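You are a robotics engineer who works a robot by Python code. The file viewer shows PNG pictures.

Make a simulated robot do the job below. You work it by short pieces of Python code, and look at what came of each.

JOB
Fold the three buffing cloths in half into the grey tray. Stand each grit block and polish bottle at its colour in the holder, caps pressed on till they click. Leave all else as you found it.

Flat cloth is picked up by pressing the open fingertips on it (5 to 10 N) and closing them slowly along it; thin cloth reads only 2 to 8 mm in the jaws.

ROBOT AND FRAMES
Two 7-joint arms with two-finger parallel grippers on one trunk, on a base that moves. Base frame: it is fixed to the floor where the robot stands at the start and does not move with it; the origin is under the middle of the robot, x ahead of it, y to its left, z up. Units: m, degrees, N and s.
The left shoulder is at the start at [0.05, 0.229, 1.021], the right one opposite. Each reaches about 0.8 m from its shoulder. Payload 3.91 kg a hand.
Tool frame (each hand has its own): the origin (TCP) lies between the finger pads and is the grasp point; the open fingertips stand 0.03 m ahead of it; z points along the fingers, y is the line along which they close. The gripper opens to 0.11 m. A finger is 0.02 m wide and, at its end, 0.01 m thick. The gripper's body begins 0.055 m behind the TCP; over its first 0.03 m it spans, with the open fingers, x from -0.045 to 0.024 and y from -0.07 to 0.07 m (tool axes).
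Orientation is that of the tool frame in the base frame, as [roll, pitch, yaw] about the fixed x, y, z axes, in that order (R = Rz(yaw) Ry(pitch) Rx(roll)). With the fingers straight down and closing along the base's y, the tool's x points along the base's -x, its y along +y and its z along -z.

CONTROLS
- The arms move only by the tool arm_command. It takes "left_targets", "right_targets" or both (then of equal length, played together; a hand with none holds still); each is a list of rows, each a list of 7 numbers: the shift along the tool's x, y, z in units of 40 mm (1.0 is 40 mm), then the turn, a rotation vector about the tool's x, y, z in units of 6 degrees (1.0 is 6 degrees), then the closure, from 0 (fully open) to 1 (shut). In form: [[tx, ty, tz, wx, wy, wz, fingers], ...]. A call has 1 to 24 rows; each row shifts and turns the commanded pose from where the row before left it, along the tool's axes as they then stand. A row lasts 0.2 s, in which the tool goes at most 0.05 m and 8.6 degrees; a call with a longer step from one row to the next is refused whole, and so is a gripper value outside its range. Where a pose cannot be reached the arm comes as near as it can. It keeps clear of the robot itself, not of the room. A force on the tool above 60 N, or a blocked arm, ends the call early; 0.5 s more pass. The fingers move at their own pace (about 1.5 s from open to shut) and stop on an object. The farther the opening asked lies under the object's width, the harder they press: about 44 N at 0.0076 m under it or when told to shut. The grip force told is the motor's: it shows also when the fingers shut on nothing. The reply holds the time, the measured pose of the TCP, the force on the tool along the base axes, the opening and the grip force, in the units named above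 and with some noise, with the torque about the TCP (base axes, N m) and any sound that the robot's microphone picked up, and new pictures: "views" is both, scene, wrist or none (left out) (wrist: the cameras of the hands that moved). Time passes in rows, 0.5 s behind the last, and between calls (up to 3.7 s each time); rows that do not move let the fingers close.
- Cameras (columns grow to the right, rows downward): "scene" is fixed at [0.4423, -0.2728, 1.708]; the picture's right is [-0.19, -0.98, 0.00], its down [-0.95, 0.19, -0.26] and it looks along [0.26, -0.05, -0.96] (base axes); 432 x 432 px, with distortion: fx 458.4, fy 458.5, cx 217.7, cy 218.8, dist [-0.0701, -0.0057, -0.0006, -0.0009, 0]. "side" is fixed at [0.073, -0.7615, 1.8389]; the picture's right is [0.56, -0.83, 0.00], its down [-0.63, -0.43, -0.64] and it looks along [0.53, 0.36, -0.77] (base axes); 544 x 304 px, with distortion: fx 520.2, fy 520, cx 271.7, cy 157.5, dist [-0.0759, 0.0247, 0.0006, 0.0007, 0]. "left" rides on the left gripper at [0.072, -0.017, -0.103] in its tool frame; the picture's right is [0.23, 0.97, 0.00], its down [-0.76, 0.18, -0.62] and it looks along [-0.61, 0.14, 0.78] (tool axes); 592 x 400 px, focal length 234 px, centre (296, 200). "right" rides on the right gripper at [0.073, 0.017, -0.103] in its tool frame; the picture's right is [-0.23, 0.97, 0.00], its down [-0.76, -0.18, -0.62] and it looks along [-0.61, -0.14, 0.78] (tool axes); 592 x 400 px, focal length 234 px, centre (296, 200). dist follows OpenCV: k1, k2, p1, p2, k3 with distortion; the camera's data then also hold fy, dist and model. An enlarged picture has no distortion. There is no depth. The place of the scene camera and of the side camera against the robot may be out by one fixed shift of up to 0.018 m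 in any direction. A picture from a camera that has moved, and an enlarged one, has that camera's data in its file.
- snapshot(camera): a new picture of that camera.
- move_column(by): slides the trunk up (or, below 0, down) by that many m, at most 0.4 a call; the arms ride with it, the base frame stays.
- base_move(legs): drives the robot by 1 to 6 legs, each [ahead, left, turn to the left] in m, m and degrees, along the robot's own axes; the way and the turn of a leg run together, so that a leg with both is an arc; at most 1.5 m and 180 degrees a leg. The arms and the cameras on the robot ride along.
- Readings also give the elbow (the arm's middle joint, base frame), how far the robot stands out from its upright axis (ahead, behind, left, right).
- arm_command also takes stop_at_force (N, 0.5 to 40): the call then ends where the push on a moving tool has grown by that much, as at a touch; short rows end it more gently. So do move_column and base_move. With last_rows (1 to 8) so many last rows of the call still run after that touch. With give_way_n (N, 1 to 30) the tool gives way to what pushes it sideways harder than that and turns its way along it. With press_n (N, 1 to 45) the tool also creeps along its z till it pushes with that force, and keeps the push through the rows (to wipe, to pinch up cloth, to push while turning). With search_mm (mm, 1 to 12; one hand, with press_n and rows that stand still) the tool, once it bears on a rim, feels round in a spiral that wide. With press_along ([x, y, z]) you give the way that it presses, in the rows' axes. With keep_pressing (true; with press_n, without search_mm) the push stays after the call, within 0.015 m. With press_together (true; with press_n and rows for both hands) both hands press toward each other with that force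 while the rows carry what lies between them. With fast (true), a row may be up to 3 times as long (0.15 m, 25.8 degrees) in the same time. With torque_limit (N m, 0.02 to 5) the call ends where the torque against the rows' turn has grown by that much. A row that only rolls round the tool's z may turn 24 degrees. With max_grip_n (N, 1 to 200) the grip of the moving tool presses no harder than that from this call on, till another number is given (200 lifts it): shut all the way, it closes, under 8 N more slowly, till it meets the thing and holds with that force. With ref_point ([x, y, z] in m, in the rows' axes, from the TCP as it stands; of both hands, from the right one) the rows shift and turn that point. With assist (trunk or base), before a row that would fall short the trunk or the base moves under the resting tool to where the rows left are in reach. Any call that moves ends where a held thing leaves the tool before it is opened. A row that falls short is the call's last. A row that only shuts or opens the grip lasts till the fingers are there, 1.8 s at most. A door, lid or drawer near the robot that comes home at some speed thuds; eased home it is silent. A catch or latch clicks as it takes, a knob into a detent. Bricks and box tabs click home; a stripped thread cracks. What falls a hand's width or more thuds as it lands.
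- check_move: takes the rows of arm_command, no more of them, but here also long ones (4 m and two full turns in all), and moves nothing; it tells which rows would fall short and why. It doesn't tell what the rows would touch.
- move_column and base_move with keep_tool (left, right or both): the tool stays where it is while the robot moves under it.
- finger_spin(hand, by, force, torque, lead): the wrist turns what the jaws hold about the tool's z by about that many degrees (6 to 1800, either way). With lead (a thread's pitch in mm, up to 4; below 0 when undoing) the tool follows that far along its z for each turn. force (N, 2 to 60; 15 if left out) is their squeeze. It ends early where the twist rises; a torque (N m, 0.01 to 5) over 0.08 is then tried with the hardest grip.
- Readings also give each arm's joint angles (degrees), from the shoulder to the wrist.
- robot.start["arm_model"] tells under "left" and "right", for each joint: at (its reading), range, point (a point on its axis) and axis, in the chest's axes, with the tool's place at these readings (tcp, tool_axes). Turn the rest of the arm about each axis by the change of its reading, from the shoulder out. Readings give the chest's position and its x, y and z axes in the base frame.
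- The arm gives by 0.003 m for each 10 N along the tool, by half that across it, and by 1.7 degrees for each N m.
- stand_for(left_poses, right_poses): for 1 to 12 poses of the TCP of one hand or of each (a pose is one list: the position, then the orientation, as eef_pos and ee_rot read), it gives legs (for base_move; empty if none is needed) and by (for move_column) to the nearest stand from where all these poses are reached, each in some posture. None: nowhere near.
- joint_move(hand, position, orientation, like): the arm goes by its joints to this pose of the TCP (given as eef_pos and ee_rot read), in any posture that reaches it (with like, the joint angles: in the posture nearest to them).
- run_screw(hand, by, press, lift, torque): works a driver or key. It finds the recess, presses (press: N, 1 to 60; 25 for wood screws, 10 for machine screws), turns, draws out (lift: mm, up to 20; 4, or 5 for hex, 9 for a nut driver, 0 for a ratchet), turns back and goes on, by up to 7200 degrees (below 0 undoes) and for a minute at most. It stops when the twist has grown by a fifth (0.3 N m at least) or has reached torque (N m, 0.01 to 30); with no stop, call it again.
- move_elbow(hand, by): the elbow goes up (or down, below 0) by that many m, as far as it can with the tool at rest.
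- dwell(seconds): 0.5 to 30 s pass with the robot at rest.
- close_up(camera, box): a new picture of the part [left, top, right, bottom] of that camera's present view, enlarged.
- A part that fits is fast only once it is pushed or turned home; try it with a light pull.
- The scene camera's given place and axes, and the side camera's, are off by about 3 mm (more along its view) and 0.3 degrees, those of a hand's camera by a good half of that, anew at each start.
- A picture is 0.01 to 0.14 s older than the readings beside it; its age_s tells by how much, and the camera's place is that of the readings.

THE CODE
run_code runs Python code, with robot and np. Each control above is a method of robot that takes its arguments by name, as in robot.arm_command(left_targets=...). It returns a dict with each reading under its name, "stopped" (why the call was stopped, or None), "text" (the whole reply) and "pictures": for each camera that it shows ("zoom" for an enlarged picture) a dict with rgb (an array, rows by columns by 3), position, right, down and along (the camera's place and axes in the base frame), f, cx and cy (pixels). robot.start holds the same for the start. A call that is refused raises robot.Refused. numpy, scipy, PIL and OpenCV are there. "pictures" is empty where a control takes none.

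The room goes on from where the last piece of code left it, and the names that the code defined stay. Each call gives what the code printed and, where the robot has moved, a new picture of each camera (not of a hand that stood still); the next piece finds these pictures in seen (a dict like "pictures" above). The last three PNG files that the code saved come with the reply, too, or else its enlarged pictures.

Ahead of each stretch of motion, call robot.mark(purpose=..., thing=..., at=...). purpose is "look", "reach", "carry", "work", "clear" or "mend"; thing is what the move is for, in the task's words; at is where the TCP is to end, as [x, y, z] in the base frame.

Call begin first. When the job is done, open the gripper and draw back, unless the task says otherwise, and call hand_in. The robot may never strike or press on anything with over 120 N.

Request:
begin()

```text
The code runs in /workdir/runs/start0.
time: 0.0
left_eef_pos: [0.4135, -0.0243, 0.9697]
left_ee_rot: [179.7, -0.4, 179.9]
left_force: [0.0, 0.0, 0.0]
left_moment: [0.0, 0.0, 0.0]
left_width: 0.1102
left_grasp_force: 0.0
left_joint angles: [107.3, 10.0, -85.7, 88.2, 107.2, -98.0, 79.9]
left_elbow: [0.344, 0.2629, 1.1138]
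right_eef_pos: [0.3241, -0.3559, 0.9752]
right_ee_rot: [-179.8, -0.3, 179.7]
right_force: [0.0, 0.0, 0.0]
right_moment: [0.0, 0.0, 0.0]
right_width: 0.1102
right_grasp_force: 0.0
right_joint angles: [1.5, 115.1, 14.2, 121.1, 119.3, -90.0, 34.1]
right_elbow: [0.066, -0.508, 1.157]
trunk travel left (down, up): [-0.241, 0.262]
robot x, y, heading: [0.0014, -0.0061, -0.2]
stands out: [0.46, 0.3, 0.32, 0.58]
chest position: [0.0, 0.0001, 1.0212]
chest axes: [[1.0, 0.0, 0.0], [0.0, 1.0, 0.0], [0.0, 0.0, 1.0]]
at 0 s; pictures: scene, right, left, side
```

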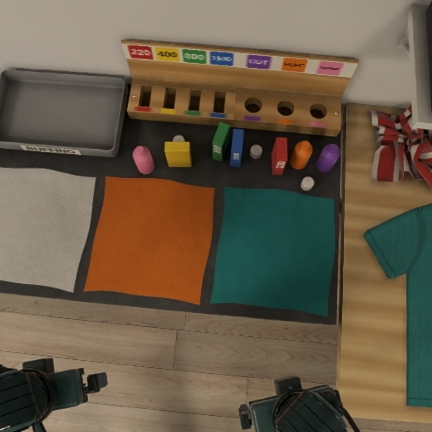

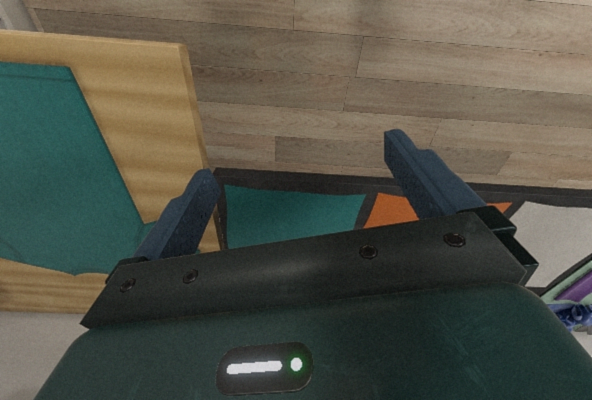

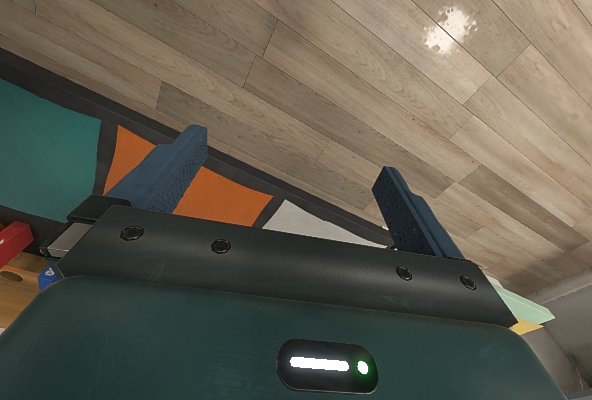

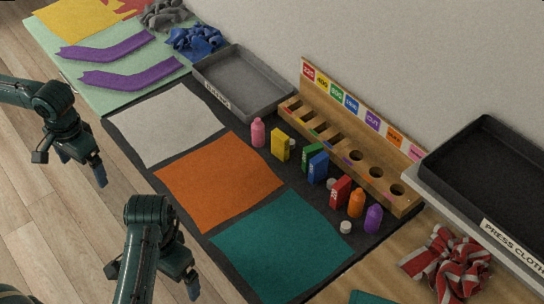

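```python
from PIL import Image
import json
print(robot.start.keys())
print(robot.start['arm_model'])
for k,v in robot.start['pictures'].items():
    print(k,{a:(b if a!='rgb' else b.shape) for a,b in v.items()})
def save(p,name,scale=1):
    im=Image.fromarray(np.asarray(p['rgb']).astype(np.uint8))
    if scale!=1: im=im.resize((int(im.width*scale),int(im.height*scale)),Image.LANCZOS)
    im.save(name)
z1=robot.close_up(camera='scene',box=[110,20,370,215])
print(z1['text'])
z2=robot.close_up(camera='side',box=[235,50,435,250])
print({a:(b if a!='rgb' else b.shape) for a,b in z2['pictures']['zoom'].items()})
```

```text
dict_keys(['stopped', 'text', 'time', 'left_eef_pos', 'left_ee_rot', 'left_force', 'left_moment', 'left_width', 'left_grasp_force', 'left_joint angles', 'left_elbow', 'right_eef_pos', 'right_ee_rot', 'right_force', 'right_moment', 'right_width', 'right_grasp_force', 'right_joint angles', 'right_elbow', 'trunk travel left (down, up)', 'robot x, y, heading', 'stands out', 'chest position', 'chest axes', 'pictures', 'arm_model'])
{'left': {'at': [107.25, 10.02, -85.69, 88.2, 107.23, -98.01, 79.86], 'range': [[-66.0, 170.0], [-23.0, 147.0], [-147.0, 147.0], [2.0, 144.0], [-164.0, 164.0], [-115.0, 115.0], [-172.0, 172.0]], 'point': [[0.05, 0.1646, 0.0], [0.05, 0.229, 0.0], [0.1375, 0.2452, 0.0272], [0.3444, 0.2633, 0.093], [0.3797, 0.1737, 0.1115], [0.415, -0.0254, 0.1384], [0.4146, -0.0251, 0.0834]], 'axis': [[0.0, -1.0, 0.0], [-0.2966, 0.0, 0.955], [-0.9404, -0.174, -0.2921], [0.3082, -0.0739, -0.9484], [-0.1728, 0.976, -0.1323], [-0.9848, -0.1736, 0.0059], [0.007, -0.006, 1.0]], 'slides': [False, False, False, False, False, False, False], 'tcp': [0.4136, -0.0243, -0.0516], 'tool_axes': [[-1.0, 0.0025, 0.007], [0.0025, 1.0, 0.0059], [-0.007, 0.006, -1.0]]},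 'right': {'at': [1.5, 115.05, 14.18, 121.08, 119.34, -89.98, 34.08], 'range': [[-66.0, 170.0], [-23.0, 147.0], [-147.0, 147.0], [2.0, 144.0], [-164.0, 164.0], [-115.0, 115.0], [-172.0, 172.0]], 'point': [[0.05, -0.1646, 0.0], [0.05, -0.229, 0.0], [0.049, -0.3133, 0.0394], [0.0658, -0.5078, 0.1362], [0.1553, -0.4688, 0.1453], [0.3248, -0.3553, 0.1439], [0.3245, -0.3555, 0.0889]], 'axis': [[0.0, -1.0, 0.0], [-0.9997, 0.0, -0.0262], [-0.0111, -0.9059, 0.4233], [-0.2679, 0.4105, 0.8716], [0.8308, 0.5565, -0.0068], [0.5565, -0.8308, 0.0002], [-0.0053, -0.0037, -1.0]], 'slides': [False, False, False, False, False, False, False], 'tcp': [0.3238, -0.356, -0.0461], 'tool_axes': [[-1.0, 0.0046, 0.0053], [0.0046, 1.0, -0.0037], [-0.0053, -0.0037, -1.0]]}}
scene {'position': array([ 0.4423, -0.2728,  1.708 ]), 'right': array([-0.1949, -0.9808,  0.    ]), 'down': array([-0.9462,  0.188 , -0.2636]), 'along': array([ 0.2585, -0.0514, -0.9646]), 'f': 458.4, 'cx': 217.7, 'cy': 218.8, 'fy': 458.5, 'dist': array([-0.0701, -0.0057, -0.0006, -0.0009,  0.    ]), 'model': 'radial', 'age_s': 0.115, 'rgb': (432, 432, 3)}
right {'position': array([ 0.253 , -0.3384,  1.0787]), 'right': array([ 0.2315,  0.9728, -0.006 ]), 'down': array([ 0.7646, -0.1781,  0.6195]), 'along': array([ 0.6015, -0.148 , -0.785 ]), 'f': 234.0, 'cx': 296.0, 'cy': 200.0, 'age_s': 0.027, 'rgb': (400, 592, 3)}
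left {'position': array([ 0.342 , -0.0418,  1.0731]), 'right': array([-0.2249,  0.9744,  0.0065]), 'down': array([0.7669, 0.1729, 0.6181]), 'along': array([ 0.6012,  0.144 , -0.786 ]), 'f': 234.0, 'cx': 296.0, 'cy': 200.0, 'age_s': 0.026, 'rgb': (400, 592, 3)}
side {'position': array([ 0.073 , -0.7615,  1.8389]), 'right': array([ 0.5618, -0.8273,  0.    ]), 'down': array([-0.6333, -0.4301, -0.6434]), 'along': array([ 0.5323,  0.3615, -0.7655]), 'f': 520.2, 'cx': 271.7, 'cy': 157.5, 'fy': 520.0, 'dist': array([-0.0759,  0.0247,  0.0006,  0.0007,  0.    ]), 'model': 'radial', 'age_s': 0.076, 'rgb': (304, 544, 3)}
1.63 times; it has an f, cx and cy of its own
{'position': array([ 0.073 , -0.7615,  1.8389]), 'right': array([ 0.5618, -0.8273,  0.    ]), 'down': array([-0.6333, -0.4301, -0.6434]), 'along': array([ 0.5323,  0.3615, -0.7655]), 'f': 791.0, 'cx': 174.5, 'cy': 165.2, 'age_s': 0.076, 'rgb': (307, 544, 3)}
at 0 s; pictures: 002_zoom.png, 003_zoom.png
```

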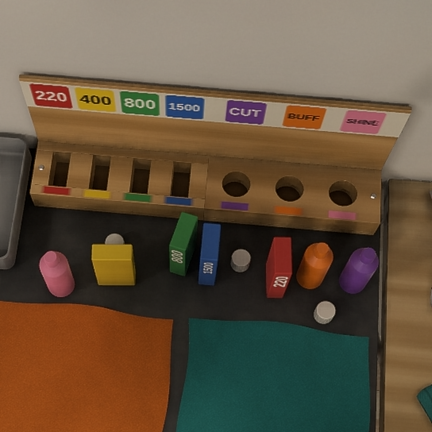

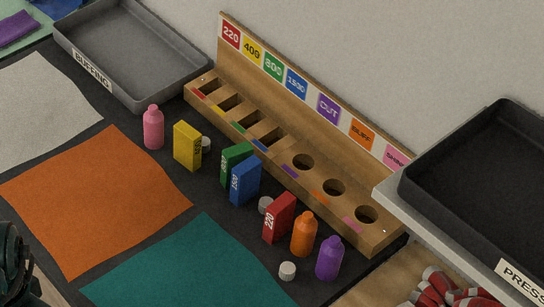

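```python
import cv2
from PIL import ImageDraw
from scipy.spatial.transform import Rotation as Rot
np.set_printoptions(precision=4,suppress=True,linewidth=160)
def ray(c,u,v):
    fy=c.get('fy',c['f'])
    if 'dist' in c and c['dist'] is not None:
        K=np.array([[c['f'],0,c['cx']],[0,fy,c['cy']],[0,0,1.]])
        x,y=cv2.undistortPoints(np.array([[[u,v]]],float),K,np.array(c['dist'],float))[0,0]
    else: x=(u-c['cx'])/c['f'];y=(v-c['cy'])/fy
    d=x*np.array(c['right'])+y*np.array(c['down'])+np.array(c['along'])
    return np.array(c['position'],float),d/np.linalg.norm(d)
def onz(c,u,v,z):
    o,d=ray(c,u,v); return o+d*(z-o[2])/d[2]
def proj(c,P):
    P=np.atleast_2d(np.array(P,float))-np.array(c['position'])
    X=P@np.array(c['right']);Y=P@np.array(c['down']);Z=P@np.array(c['along'])
    x=X/Z;y=Y/Z
    if 'dist' in c and c['dist'] is not None:
        k1,k2,p1,p2,k3=c['dist'];r2=x*x+y*y;k=1+k1*r2+k2*r2*r2+k3*r2**3
        x,y=x*k+2*p1*x*y+p2*(r2+2*x*x),y*k+p1*(r2+2*y*y)+2*p2*x*y
    return np.stack([c['f']*x+c['cx'],c.get('fy',c['f'])*y+c['cy']],1)
def tri(*obs):
    A=np.zeros((3,3));b=np.zeros(3);rs=[]
    for c,u,v in obs:
        o,d=ray(c,u,v);M=np.eye(3)-np.outer(d,d);A+=M;b+=M@o;rs.append((o,M))
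    p=np.linalg.solve(A,b)
    return p,[round(float(np.linalg.norm(M@(p-o))),4) for o,M in rs]
def zoom(cam,box,scale=2,n=1):
    ps=[robot.close_up(camera=cam,box=box)['pictures']['zoom'] for i in range(n)]
    p=dict(ps[0]); rgb=np.mean([q['rgb'] for q in ps],0).astype(np.uint8)
    p['rgb']=rgb
    return up(p,scale)
def up(p,scale):
    p=dict(p)
    rgb=np.asarray(p['rgb']).astype(np.uint8)
    p['rgb']=cv2.resize(rgb,None,fx=scale,fy=scale,interpolation=cv2.INTER_CUBIC)
    p['f']*=scale
    if 'fy' in p:p['fy']*=scale
    p['cx']=(p['cx']+.5)*scale-.5;p['cy']=(p['cy']+.5)*scale-.5
    return p
def show(p,name,pts=None,gam=0.8,ticks=True,lines=None):
    rgb=(255*(np.asarray(p['rgb'])/255.)**gam).astype(np.uint8)
    im=Image.fromarray(rgb);d=ImageDraw.Draw(im)
    if ticks:
        for x in range(0,im.width,100):
            d.line([x,0,x,8],fill=(255,255,0));d.text((x+2,8),str(x),fill=(255,255,0))
        for y in range(0,im.height,100):
            d.line([0,y,8,y],fill=(255,255,0));d.text((10,y),str(y),fill=(255,255,0))
    if pts is not None:
        for u,v in proj(p,pts):
            d.line([u-4,v,u+4,v],fill=(0,255,255));d.line([u,v-4,u,v+4],fill=(0,255,255))
    if lines is not None:
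        for L in lines:
            d.line([tuple(q) for q in proj(p,L)],fill=(0,255,255))
    im.save(name)
A1=zoom('scene',[120,70,240,190],2,4);show(A1,'a1.png')
A2=zoom('scene',[232,80,352,200],2,4);show(A2,'a2.png')
B1=zoom('side',[240,90,350,190],2,4);show(B1,'b1.png')
```

```text
at 0 s; pictures: a1.png, a2.png, b1.png
```

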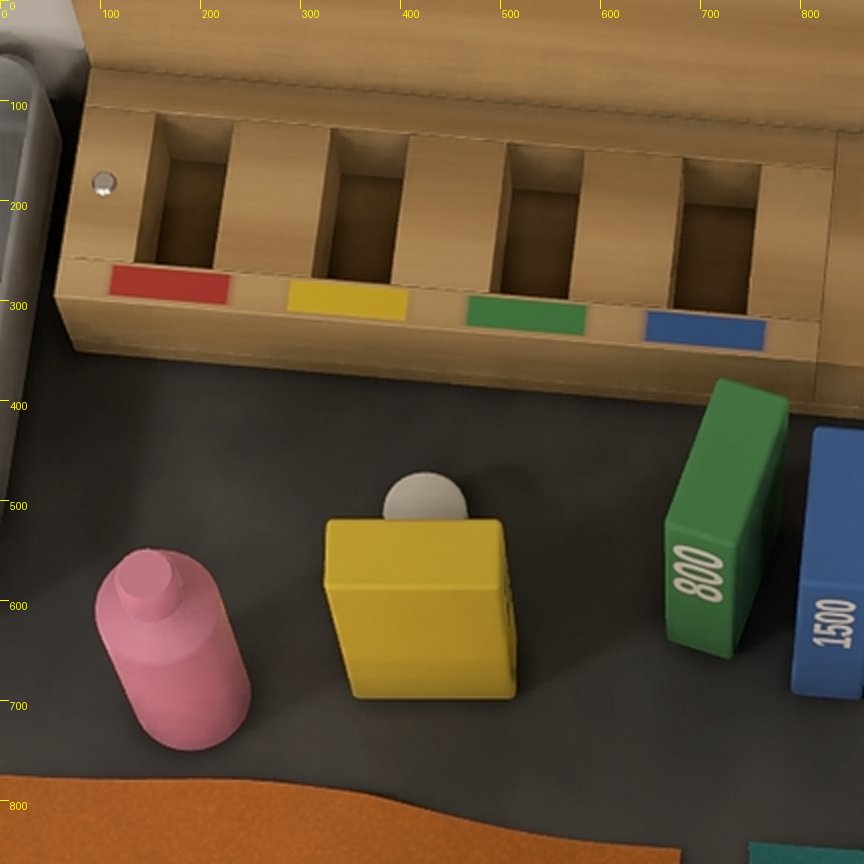

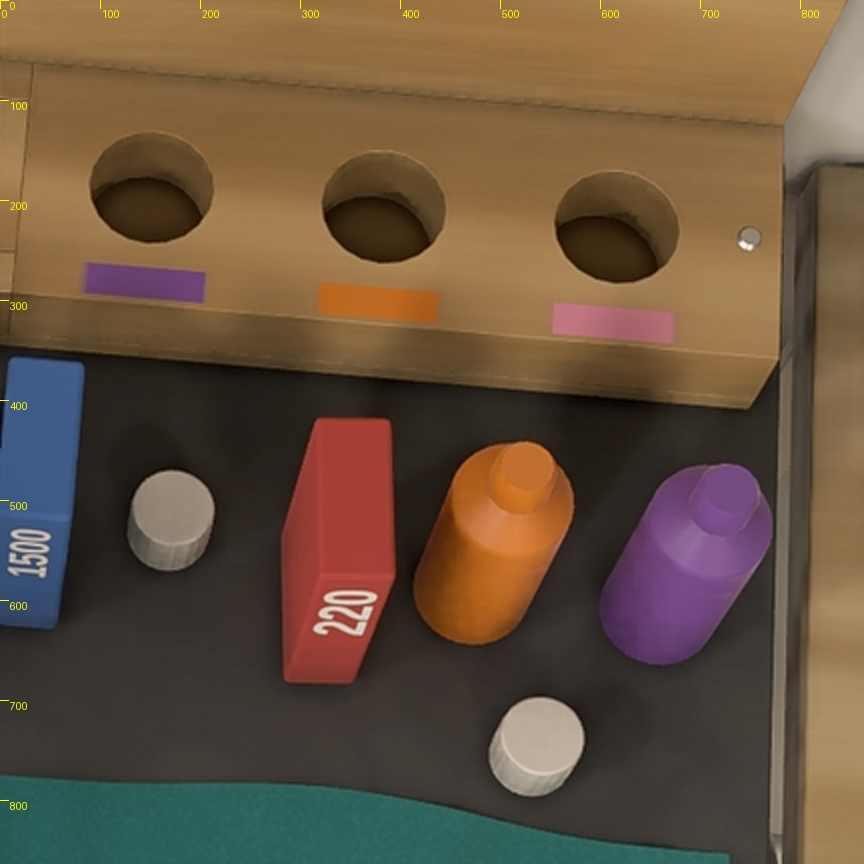

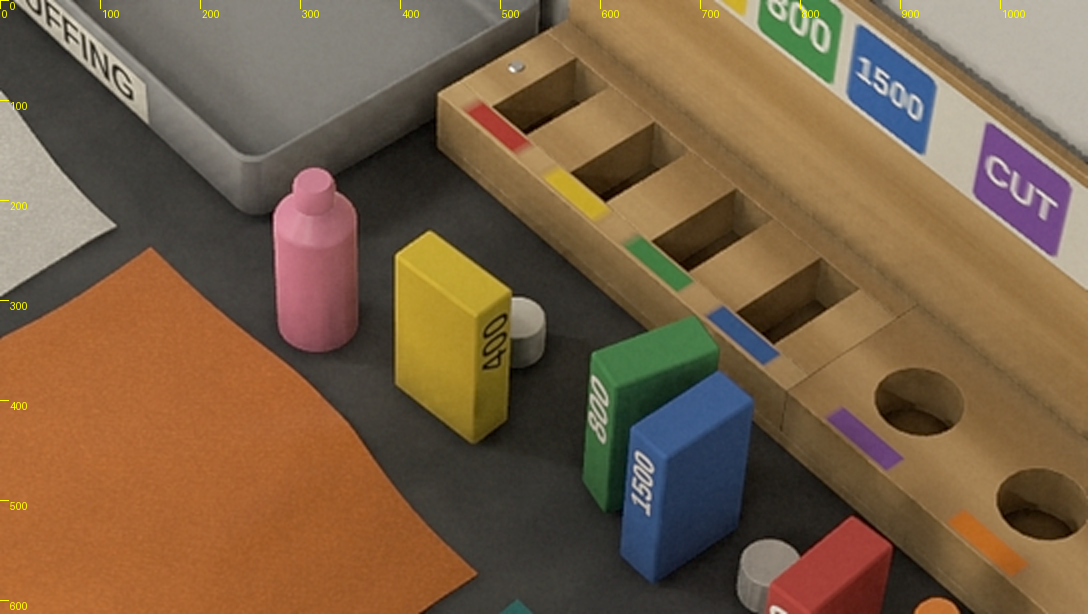

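```python
B2=zoom('side',[305,140,425,240],2,4);show(B2,'b2.png')
B3=zoom('side',[90,30,310,180],2,4);show(B3,'b3.png')
A3=zoom('scene',[0,50,260,310],2,4);show(A3,'a3.png')
```

```text
at 0 s; pictures: b2.png, b3.png, a3.png
```

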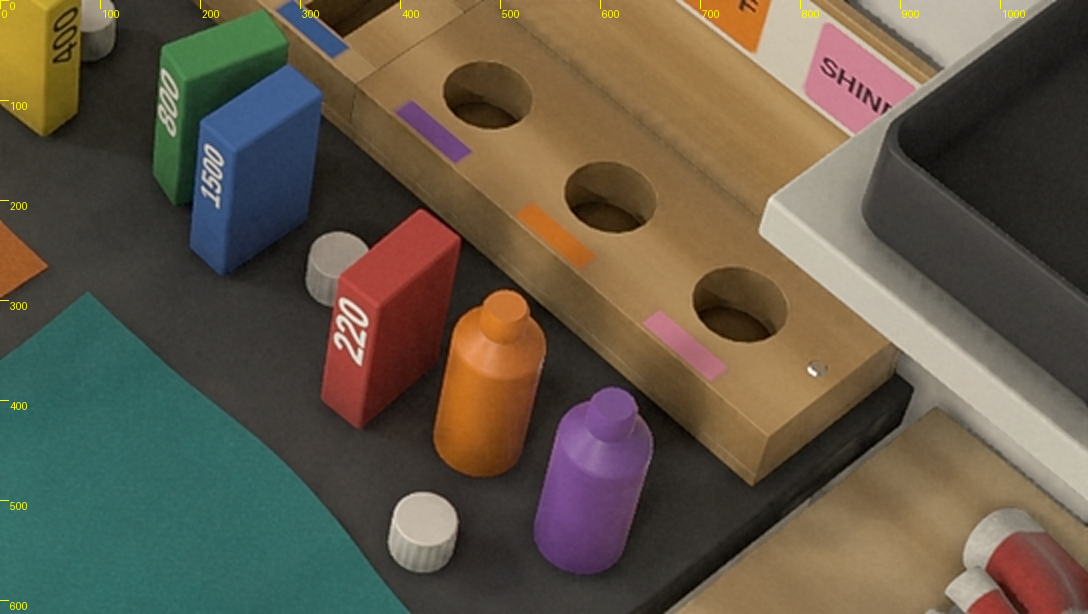

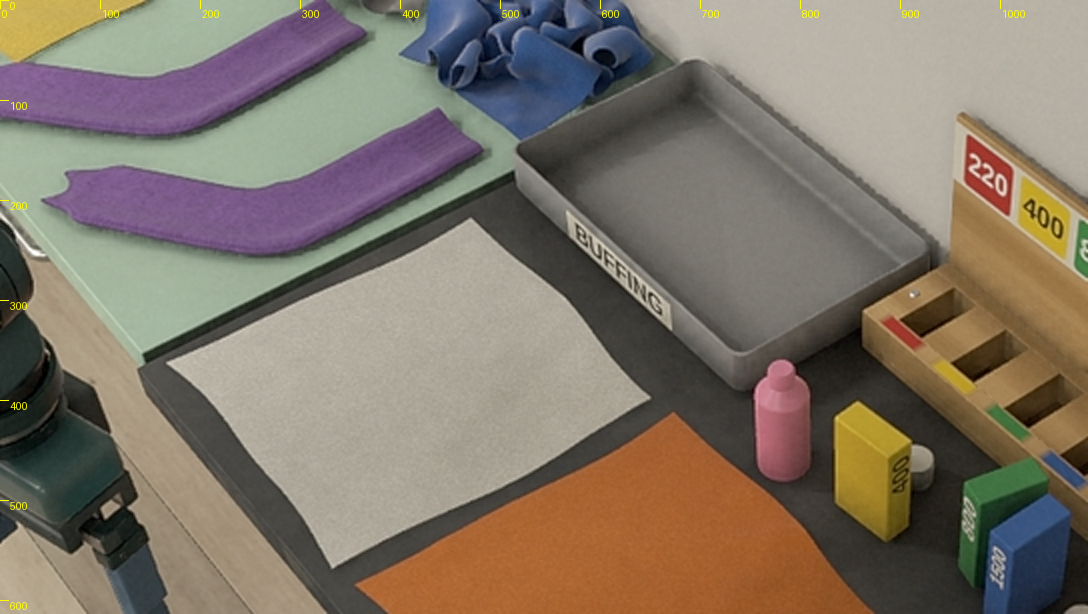

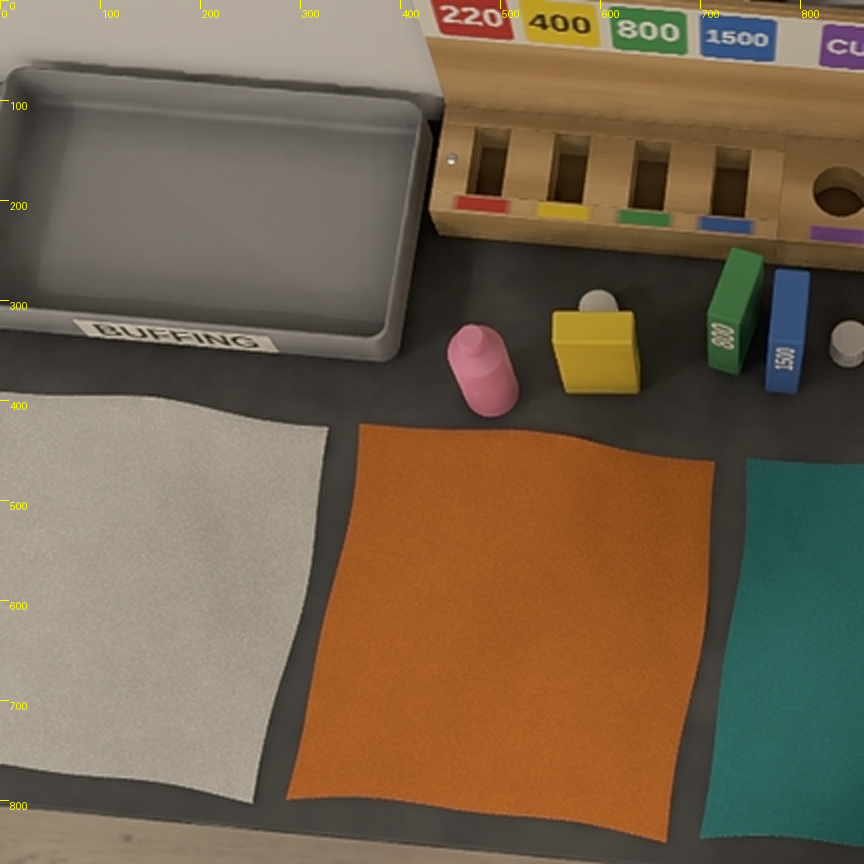

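```python
T={}
def t(n,*o):
    p,e=tri(*o);T[n]=p;print(f'{n:22s}',p,e)
t('white far R',(A3,328,427),(B3,651,398))
t('white near R',(A3,253,803),(B3,332,568))
t('orange far L',(A3,360,424),(B3,674,412))
t('orange near L',(A3,287,799),(B3,355,585))
t('orange far R',(A1,681,850),(B1,477,574))
t('teal far L',(A1,750,843),(B2,87,293))
t('screwL',(A1,104,183),(B1,516,67))
t('screwR',(A2,749,237),(B2,817,369))
t('holder FL top',(A1,55,296),(B1,438,93))
t('holder FL bot',(A1,76,350),(B1,438,146))
t('holder FR top',(A2,779,359),(B2,766,436))
t('holder FR bot',(A2,749,408),(B2,753,485))
t('hole purple',(A2,152,187),(B2,488,95))
t('hole orange',(A2,384,206),(B2,611,197))
t('hole pink',(A2,617,226),(B2,740,304))
t('slot red far L',(A1,156,114),(B1,576,58))
t('slot red far R',(A1,233,120),(B1,609,87))
t('slot blue far L',(A1,683,157),(B1,821,258))
t('slot blue far R',(A1,761,164),(B1,860,290))
t('pink top',(A1,145,573),(B1,314,183))
t('orange top',(A2,525,466),(B2,505,309))
t('purple top',(A2,729,489),(B2,613,407))
t('cap3 top',(A2,541,735),(B2,424,517))
t('cap2 top',(A2,172,506),(B2,339,255))
t('red top NL',(A2,320,573),(B2,338,277))
t('red top NR',(A2,395,574),(B2,376,307))
t('red top FL',(A2,316,419),(B2,422,208))
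t('red top FR',(A2,391,420),(B2,461,238))
t('red bot NR',(A2,354,682),(B2,361,428))
t('yel top NL',(A1,325,587),(B1,395,255))
t('yel top FL',(A1,328,520),(B1,430,231))
t('yel top FR',(A1,501,520),(B1,512,291))
t('yel bot NR',(A1,516,698),(B1,475,444))
t('grn top NL',(A1,666,519),(B1,591,353))
t('grn top FL',(A1,720,378),(B1,697,316))
t('grn top FR',(A1,789,399),(B1,719,346))
t('blu top FL',(A2,10,357),(B2,289,64))
t('blu top FR',(A2,84,362),(B2,322,93))
t('blu top NR',(A2,70,518),(B2,232,148))
```

```text
white far R            [ 0.8416 -0.0788  0.7626] [0.0007, 0.0007]
white near R           [ 0.5992 -0.0023  0.7677] [0.0009, 0.0009]
orange far L           [ 0.8396 -0.1004  0.7628] [0.0009, 0.0009]
orange near L          [ 0.5979 -0.0231  0.7658] [0.001, 0.001]
orange far R           [ 0.7648 -0.33    0.7651] [0.0004, 0.0004]
teal far L             [ 0.7633 -0.3512  0.7638] [0.0003, 0.0003]
screwL                 [ 1.0055 -0.1935  0.7961] [0.0001, 0.0001]
screwR                 [ 0.8742 -0.6273  0.7982] [0.0002, 0.0002]
holder FL top          [ 0.9696 -0.173   0.7965] [0.0004, 0.0004]
holder FL bot          [ 0.9699 -0.1731  0.7613] [0.0005, 0.0005]
holder FR top          [ 0.8314 -0.6245  0.8006] [0.0002, 0.0002]
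holder FR bot          [ 0.833  -0.6253  0.7637] [0.0003, 0.0003]
hole purple            [ 0.9274 -0.4496  0.7982] [0.0001, 0.0001]
hole orange            [ 0.9068 -0.5189  0.7983] [0.0, 0.0]
hole pink              [ 0.8855 -0.5878  0.7992] [0.0001, 0.0001]
slot red far L         [ 1.027  -0.2132  0.7953] [0.0003, 0.0003]
slot red far R         [ 1.0198 -0.2364  0.7952] [0.0002, 0.0002]
slot blue far L        [ 0.9785 -0.3728  0.7968] [0.0001, 0.0001]
slot blue far R        [ 0.9717 -0.3964  0.7964] [0.0, 0.0]
pink top               [ 0.8454 -0.1916  0.8531] [0.0, 0.0]
orange top             [ 0.7896 -0.5235  0.8548] [0.0005, 0.0005]
purple top             [ 0.7715 -0.5786  0.8551] [0.0004, 0.0004]
cap3 top               [ 0.7325 -0.5277  0.7844] [0.0001, 0.0001]
cap2 top               [ 0.8276 -0.4351  0.7825] [0.0002, 0.0002]
red top NL             [ 0.7719 -0.4604  0.8475] [0.0005, 0.0005]
red top NR             [ 0.7664 -0.4805  0.8496] [0.0008, 0.0008]
red top FL             [ 0.8194 -0.4706  0.8477] [0.0004, 0.0004]
red top FR             [ 0.814  -0.4912  0.8493] [0.0001, 0.0001]
red bot NR             [ 0.7674 -0.4811  0.7648] [0.0007, 0.0007]
yel top NL             [ 0.8344 -0.2409  0.8469] [0.0004, 0.0004]
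yel top FL             [ 0.8549 -0.2451  0.8463] [0.0003, 0.0003]
yel top FR             [ 0.8444 -0.2937  0.8478] [0.0002, 0.0002]
yel bot NR             [ 0.8241 -0.2898  0.7643] [0.0007, 0.0007]
grn top NL             [ 0.8348 -0.3397  0.8476] [0.0006, 0.0006]
grn top FL             [ 0.8774 -0.3643  0.8458] [0.0004, 0.0004]
grn top FR             [ 0.8647 -0.3821  0.8501] [0.0004, 0.0004]
blu top FL             [ 0.8561 -0.388   0.8467] [0.0002, 0.0002]
blu top FR             [ 0.8488 -0.4082  0.849 ] [0.0002, 0.0002]
blu top NR             [ 0.8009 -0.3937  0.8517] [0.0, 0.0]
at 0 s; pictures: none, as the robot has not moved
```

```python
L1=zoom('left',[60,90,330,270],2,3);show(L1,'l1.png')
R1=zoom('right',[200,130,560,270],2,3);show(R1,'r1.png')
A4=zoom('scene',[170,150,370,350],2,4);show(A4,'a4.png')
```

```text
at 0 s; pictures: l1.png, r1.png, a4.png
```

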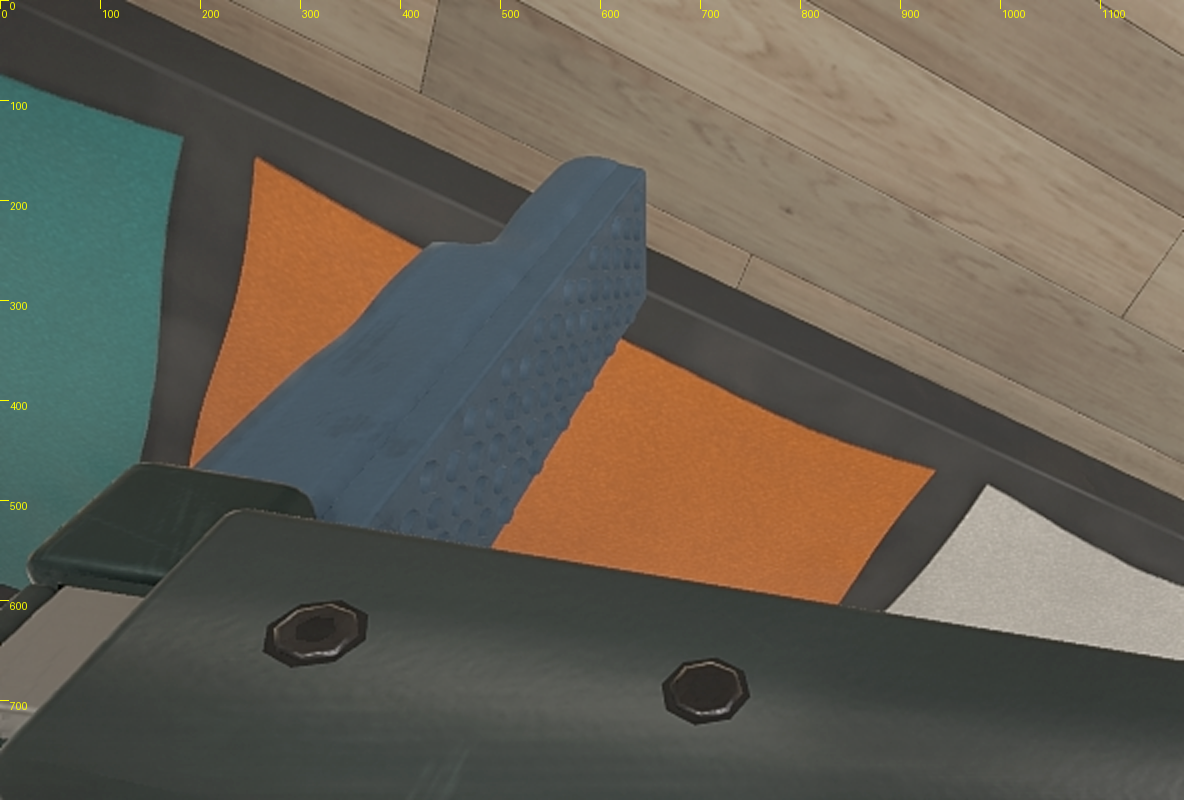

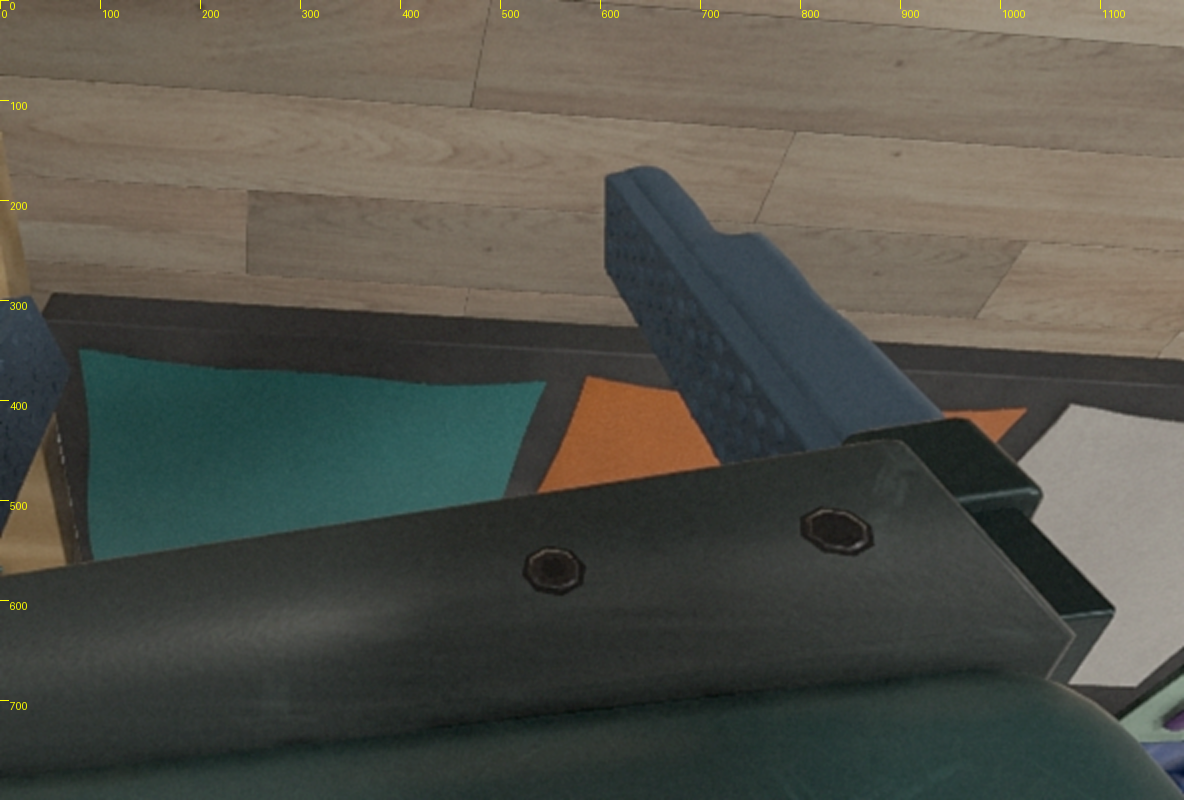

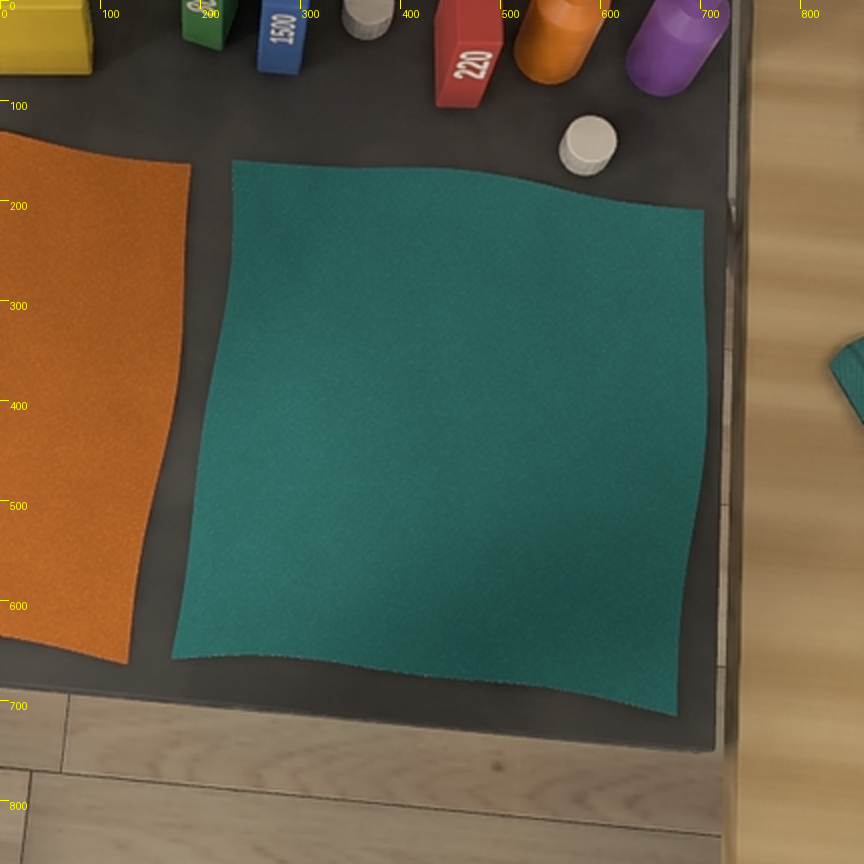

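```python
t('H teal near L',(L1,183,136),(R1,546,381))
t('H orange near R',(L1,256,156),(R1,587,376))
t('H orange near L',(L1,936,470),(R1,1027,408))
t('H white near R',(L1,987,484),(R1,1071,404))
print(onz(A4,172,658,.765),onz(A4,128,664,.765),onz(A3,287,799,.765),onz(A3,253,803,.765))
print(onz(A4,677,716,.765),onz(R1,79,350,.765))
th=np.radians(-16.85)
UA=np.array([np.cos(th),np.sin(th),0]);UB=np.array([-np.sin(th),np.cos(th),0]);UZ=np.array([0,0,1.])
RT=np.stack([UA,UB,UZ],1)
def ab(p):return np.array(p)@RT
def W(a,b=None,z=None):
    if b is None: return np.array(a)@RT.T
    return RT@np.array([a,b,z])
t('tray NR',(A3,390,336),(B3,738,354))
t('tray FR',(A3,419,104),(B3,928,248))
t('tray FL',(A3,12,70),(B3,695,60))
T['tray NL']=onz(B3,516,150,T['tray NR'][2])
T['white far L']=onz(B3,471,219,.764);T['white near L']=onz(B3,166,362,.766)
T['teal near L']=onz(A4,172,658,.765);T['teal near R']=onz(A4,677,716,.765);T['teal far R']=onz(A4,704,210,.765);T['orange near R']=onz(A4,128,664,.765)
T['table near R']=onz(A4,714,750,.764)
t('board top L',(A3,0,0),(B3,960,113)) if 0 else None
for k,v in T.items():print(f'{k:20s}',ab(v))
S0=zoom('scene',[0,0,432,432],2,2);show(S0,'s0.png')
D0=zoom('side',[0,0,544,304],2,2);show(D0,'d0.png')
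```

```text
H teal near L          [ 0.515  -0.2777  0.75  ] [0.0038, 0.0038]
H orange near R        [ 0.5166 -0.2566  0.7502] [0.0037, 0.0037]
H orange near L        [ 0.595  -0.0237  0.7478] [0.0037, 0.0037]
H white near R         [ 0.5964 -0.0025  0.7488] [0.0035, 0.0035]
[ 0.5229 -0.2729  0.765 ] [ 0.5242 -0.2518  0.765 ] [ 0.5972 -0.0222  0.765 ] [ 0.5989 -0.001   0.765 ]
[ 0.4499 -0.5018  0.765 ] [ 0.4357 -0.5046  0.765 ]
tray NR                [ 0.873  -0.1359  0.8139] [0.001, 0.001]
tray FR                [ 1.0491 -0.1773  0.7989] [0.0005, 0.0005]
tray FL                [1.1367 0.0997 0.7917] [0.0002, 0.0002]
white far R          [0.8283 0.1685 0.7626]
white near R         [0.5741 0.1715 0.7677]
orange far L         [0.8326 0.1473 0.7628]
orange near L        [0.5789 0.1512 0.7658]
orange far R         [ 0.8277 -0.0942  0.7651]
teal far L           [ 0.8323 -0.1149  0.7638]
screwL               [1.0184 0.1062 0.7961]
screwR               [ 1.0185 -0.3469  0.7982]
holder FL top        [0.9782 0.1155 0.7965]
holder FL bot        [0.9784 0.1155 0.7613]
holder FR top        [ 0.9767 -0.3567  0.8006]
holder FR bot        [ 0.9785 -0.357   0.7637]
hole purple          [ 1.0179 -0.1615  0.7982]
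hole orange          [ 1.0183 -0.2337  0.7983]
hole pink            [ 1.0179 -0.3059  0.7992]
slot red far L       [1.0447 0.0937 0.7953]
slot red far R       [1.0445 0.0693 0.7952]
slot blue far L      [ 1.0446 -0.0732  0.7968]
slot blue far R      [ 1.0448 -0.0977  0.7964]
pink top             [0.8646 0.0617 0.8531]
orange top           [ 0.9074 -0.2721  0.8548]
purple top           [ 0.9061 -0.3302  0.8551]
cap3 top             [ 0.854  -0.2927  0.7844]
cap2 top             [ 0.9182 -0.1765  0.7825]
red top NL           [ 0.8722 -0.2168  0.8475]
red top NR           [ 0.8728 -0.2378  0.8496]
red top FL           [ 0.9206 -0.2129  0.8477]
red top FR           [ 0.9214 -0.2341  0.8493]
red bot NR           [ 0.8739 -0.238   0.7648]
yel top NL           [0.8684 0.0113 0.8469]
yel top FL           [0.8893 0.0133 0.8463]
yel top FR           [ 0.8933 -0.0363  0.8478]
yel bot NR           [ 0.8727 -0.0385  0.7643]
grn top NL           [ 0.8974 -0.0831  0.8476]
grn top FL           [ 0.9453 -0.0944  0.8458]
grn top FR           [ 0.9383 -0.115   0.8501]
blu top FL           [ 0.9318 -0.1232  0.8467]
blu top FR           [ 0.9307 -0.1446  0.849 ]
blu top NR           [ 0.8807 -0.1447  0.8517]
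H teal near L        [ 0.5734 -0.1165  0.75  ]
H orange near R      [ 0.5688 -0.0959  0.7502]
H orange near L      [0.5763 0.1498 0.7478]
H white near R       [0.5715 0.1705 0.7488]
tray NR              [0.8749 0.123  0.8139]
tray FR              [1.0555 0.1344 0.7989]
tray FL              [1.059  0.4249 0.7917]
tray NL              [0.874  0.3982 0.8139]
white far L          [0.8313 0.4058 0.764 ]
white near L         [0.5791 0.4119 0.766 ]
teal near L          [ 0.5796 -0.1096  0.765 ]
teal near R          [ 0.576  -0.3499  0.765 ]
teal far R           [ 0.8286 -0.3548  0.765 ]
orange near R        [ 0.5747 -0.089   0.765 ]
table near R         [ 0.5621 -0.368   0.764 ]
at 0 s; pictures: s0.png, d0.png
```

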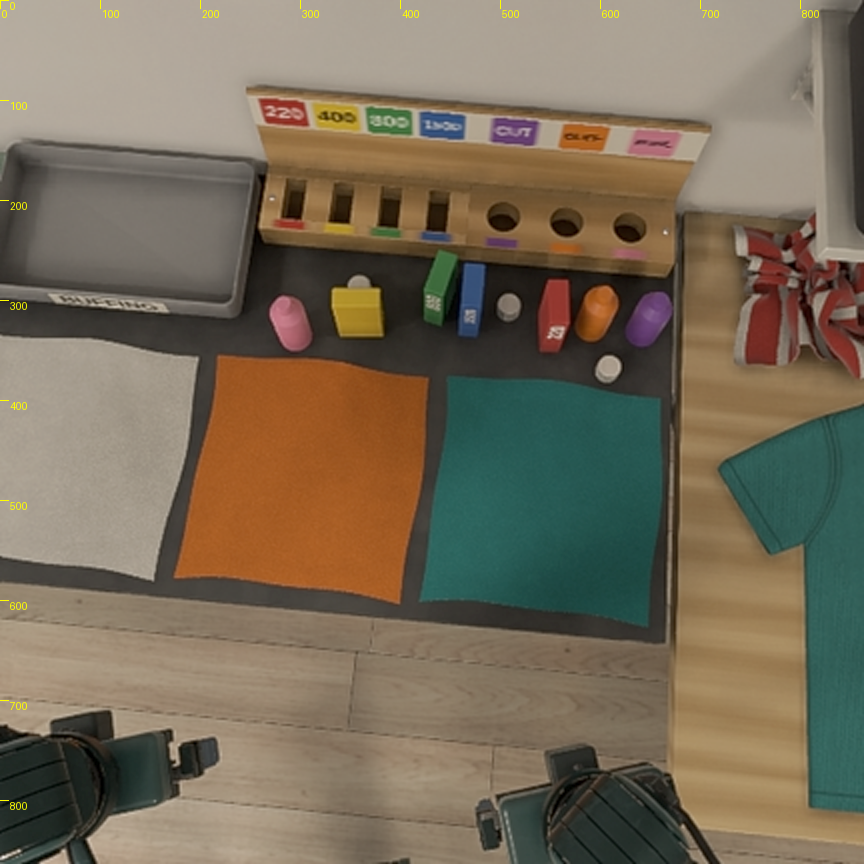

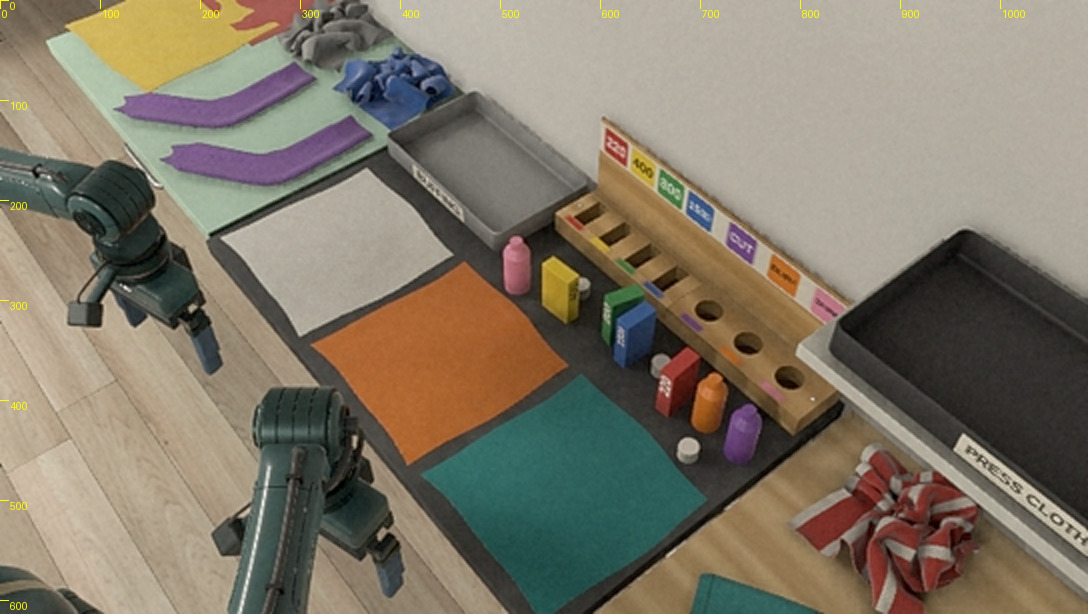

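```python
A5=zoom('scene',[322,0,432,140],2,3);show(A5,'a5.png')
B5=zoom('side',[180,35,320,130],2,3);show(B5,'b5.png')
A6=zoom('scene',[0,35,140,175],2,3);show(A6,'a6.png')
def tt(n,*o):
    p,e=tri(*o);T[n]=p;print(f'{n:22s}',ab(p),e)
tt('shelf NL',(S0,818,250),(D0,801,342))
tt('board TL',(S0,247,88),(D0,602,118))
Rs=robot.start['pictures']['right']
tt('wood NL',(S0,672,825),(Rs,187,43))
print(ab(onz(S0,686,213,.78)),ab(onz(D0,846,416,.78)))
```

```text
shelf NL               [ 0.8511 -0.3961  1.0897] [0.0026, 0.0026]
board TL               [1.0603 0.1145 0.9326] [0.0014, 0.0014]
wood NL                [ 0.3788 -0.3969  0.701 ] [0.0008, 0.0008]
[ 1.0542 -0.3736  0.78  ] [ 1.0414 -0.3833  0.78  ]
at 0 s; pictures: a5.png, b5.png, a6.png
```

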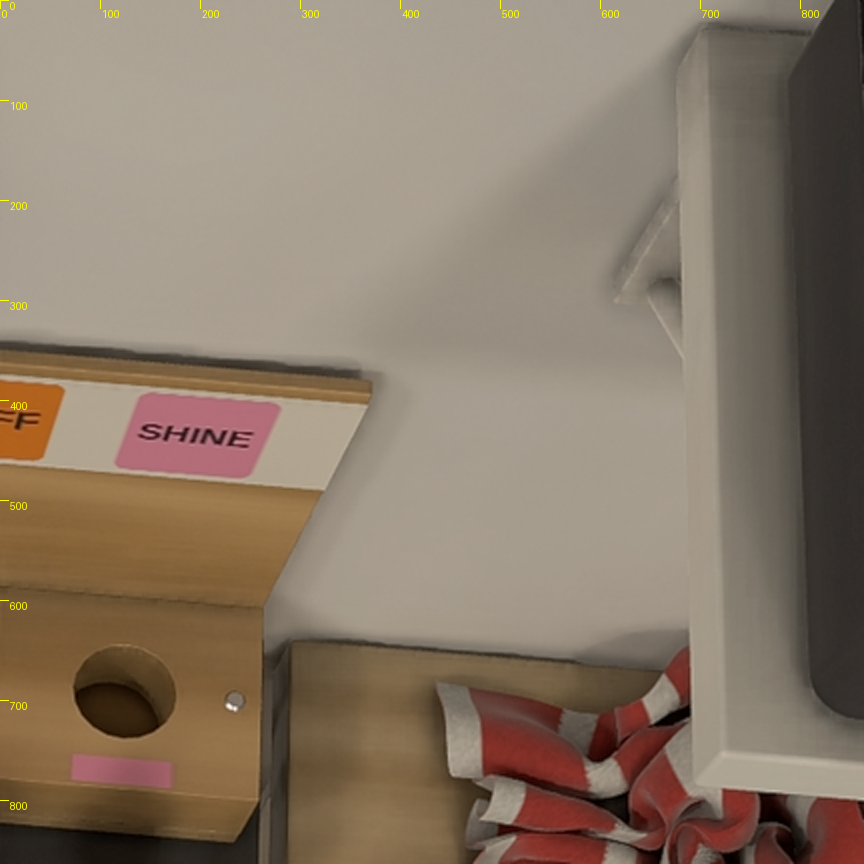

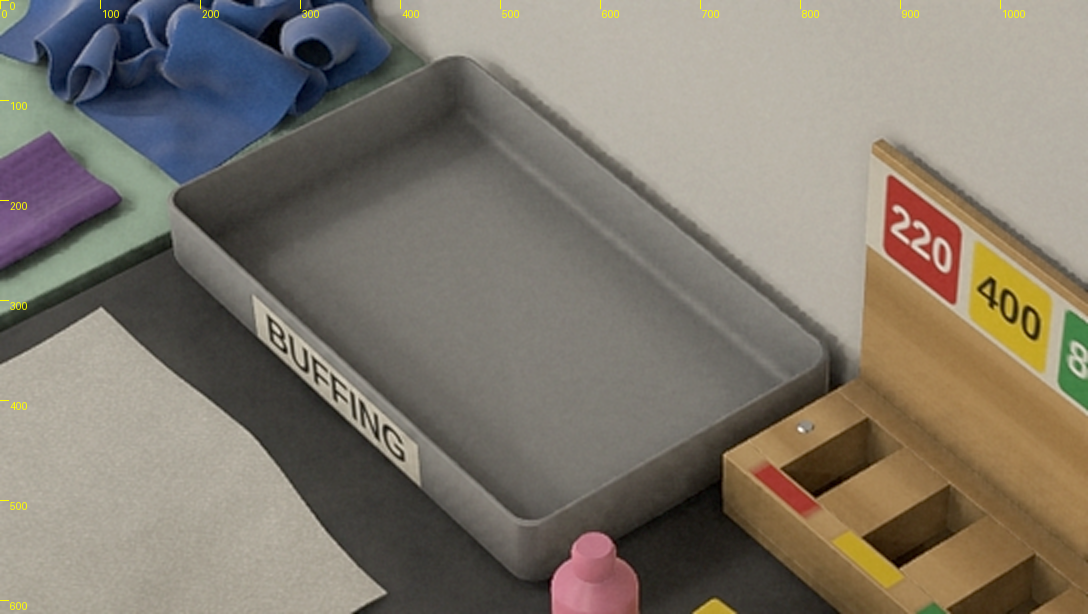

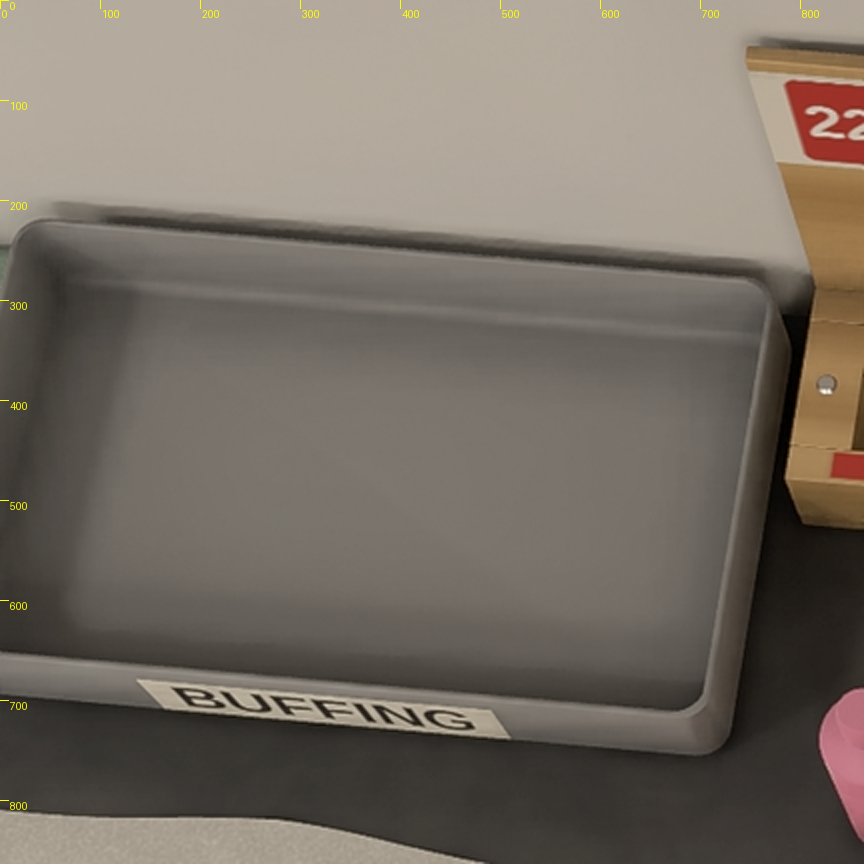

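```python
tt('label TL',(A6,137,679),(B5,252,294))
tt('label TR',(A6,490,709),(B5,419,445))
tt('label BR',(A6,511,740),(B5,421,488))
for z in (0.798,0.803,0.808):
    print(z)
    print(' near',ab(onz(A6,100,661,z)),ab(onz(A6,600,706,z)),ab(onz(B5,250,285,z)),ab(onz(B5,450,465,z)))
    print(' far',ab(onz(A6,100,225,z)),ab(onz(A6,700,274,z)),ab(onz(B5,520,93,z)),ab(onz(B5,780,308,z)))
    print(' right',ab(onz(A6,760,360,z)),ab(onz(A6,715,640,z)),ab(onz(B5,600,490,z)),ab(onz(B5,780,397,z)))
    print(' left',ab(onz(A6,4,290,z)),ab(onz(B5,220,168,z)),ab(onz(B5,400,75,z)))
# top-down rectified views
def ortho(c,z,a0,a1,b0,b1,res=0.001,shift=np.zeros(3)):
    A=np.arange(a1,a0,-res);B=np.arange(b1,b0,-res)
    bb,aa=np.meshgrid(B,A)
    P=np.stack([aa.ravel(),bb.ravel(),np.full(aa.size,z)],1)@RT.T-shift
    uv=proj(c,P).reshape(aa.shape+(2,)).astype(np.float32)
    return cv2.remap(np.asarray(c['rgb']).astype(np.uint8),uv[...,0],uv[...,1],cv2.INTER_CUBIC)
def orthoshow(c,z,a0,a1,b0,b1,name,res=0.001,step=0.05,shift=np.zeros(3),gam=0.8,grid=True):
    im=ortho(c,z,a0,a1,b0,b1,res,shift);im=Image.fromarray((255*(im/255.)**gam).astype(np.uint8));d=ImageDraw.Draw(im,'RGBA')
    for a in np.arange(np.ceil(a0/step)*step,a1,step):
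        y=(a1-a)/res;d.line([0,y,im.width if grid else 10,y],fill=(255,255,0,70));d.text((2,y),f'{a:.3f}',fill=(255,255,0))
    for b in np.arange(np.ceil(b0/step)*step,b1,step):
        x=(b1-b)/res;d.line([x,0,x,im.height if grid else 10],fill=(255,255,0,70));d.text((x+2,2),f'{b:.3f}',fill=(255,255,0))
    im.save(name)
orthoshow(D0,.765,.52,1.1,-.42,.48,'o1.png',0.0008)
orthoshow(S0,.765,.52,1.1,-.42,.48,'o2.png',0.0008)
```

```text
label TL               [0.8767 0.3407 0.7925] [0.0008, 0.0008]
label TR               [0.8783 0.2103 0.7914] [0.001, 0.001]
label BR               [0.8773 0.2101 0.7651] [0.0009, 0.0009]
0.798
 near [0.8794 0.3529 0.798 ] [0.8797 0.1685 0.798 ] [0.8772 0.341  0.798 ] [0.8788 0.1855 0.798 ]
 far [1.0576 0.3921 0.798 ] [1.059  0.1605 0.798 ] [1.0615 0.3751 0.798 ] [1.0597 0.1728 0.798 ]
 right [1.0249 0.1322 0.798 ] [0.9096 0.131  0.798 ] [0.921  0.1312 0.798 ] [1.0211 0.1268 0.798 ]
 left [1.0264 0.4223 0.798 ] [0.9138 0.4205 0.798 ] [1.0236 0.424  0.798 ]
0.803
 near [0.8773 0.3503 0.803 ] [0.8776 0.1668 0.803 ] [0.8744 0.3359 0.803 ] [0.876  0.1812 0.803 ]
 far [1.0546 0.3892 0.803 ] [1.056  0.1589 0.803 ] [1.0578 0.3699 0.803 ] [1.056  0.1685 0.803 ]
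 right [1.0221 0.1307 0.803 ] [0.9073 0.1296 0.803 ] [0.918  0.1272 0.803 ] [1.0176 0.1228 0.803 ]
 left [1.0235 0.4193 0.803 ] [0.9108 0.4151 0.803 ] [1.0201 0.4186 0.803 ]
0.808
 near [0.8752 0.3476 0.808 ] [0.8755 0.1652 0.808 ] [0.8716 0.3309 0.808 ] [0.8732 0.1769 0.808 ]
 far [1.0515 0.3864 0.808 ] [1.0529 0.1573 0.808 ] [1.0541 0.3647 0.808 ] [1.0523 0.1643 0.808 ]
 right [1.0192 0.1293 0.808 ] [0.9051 0.1281 0.808 ] [0.9149 0.1231 0.808 ] [1.0141 0.1188 0.808 ]
 left [1.0206 0.4162 0.808 ] [0.9078 0.4097 0.808 ] [1.0166 0.4131 0.808 ]
at 0 s; pictures: o1.png, o2.png
```

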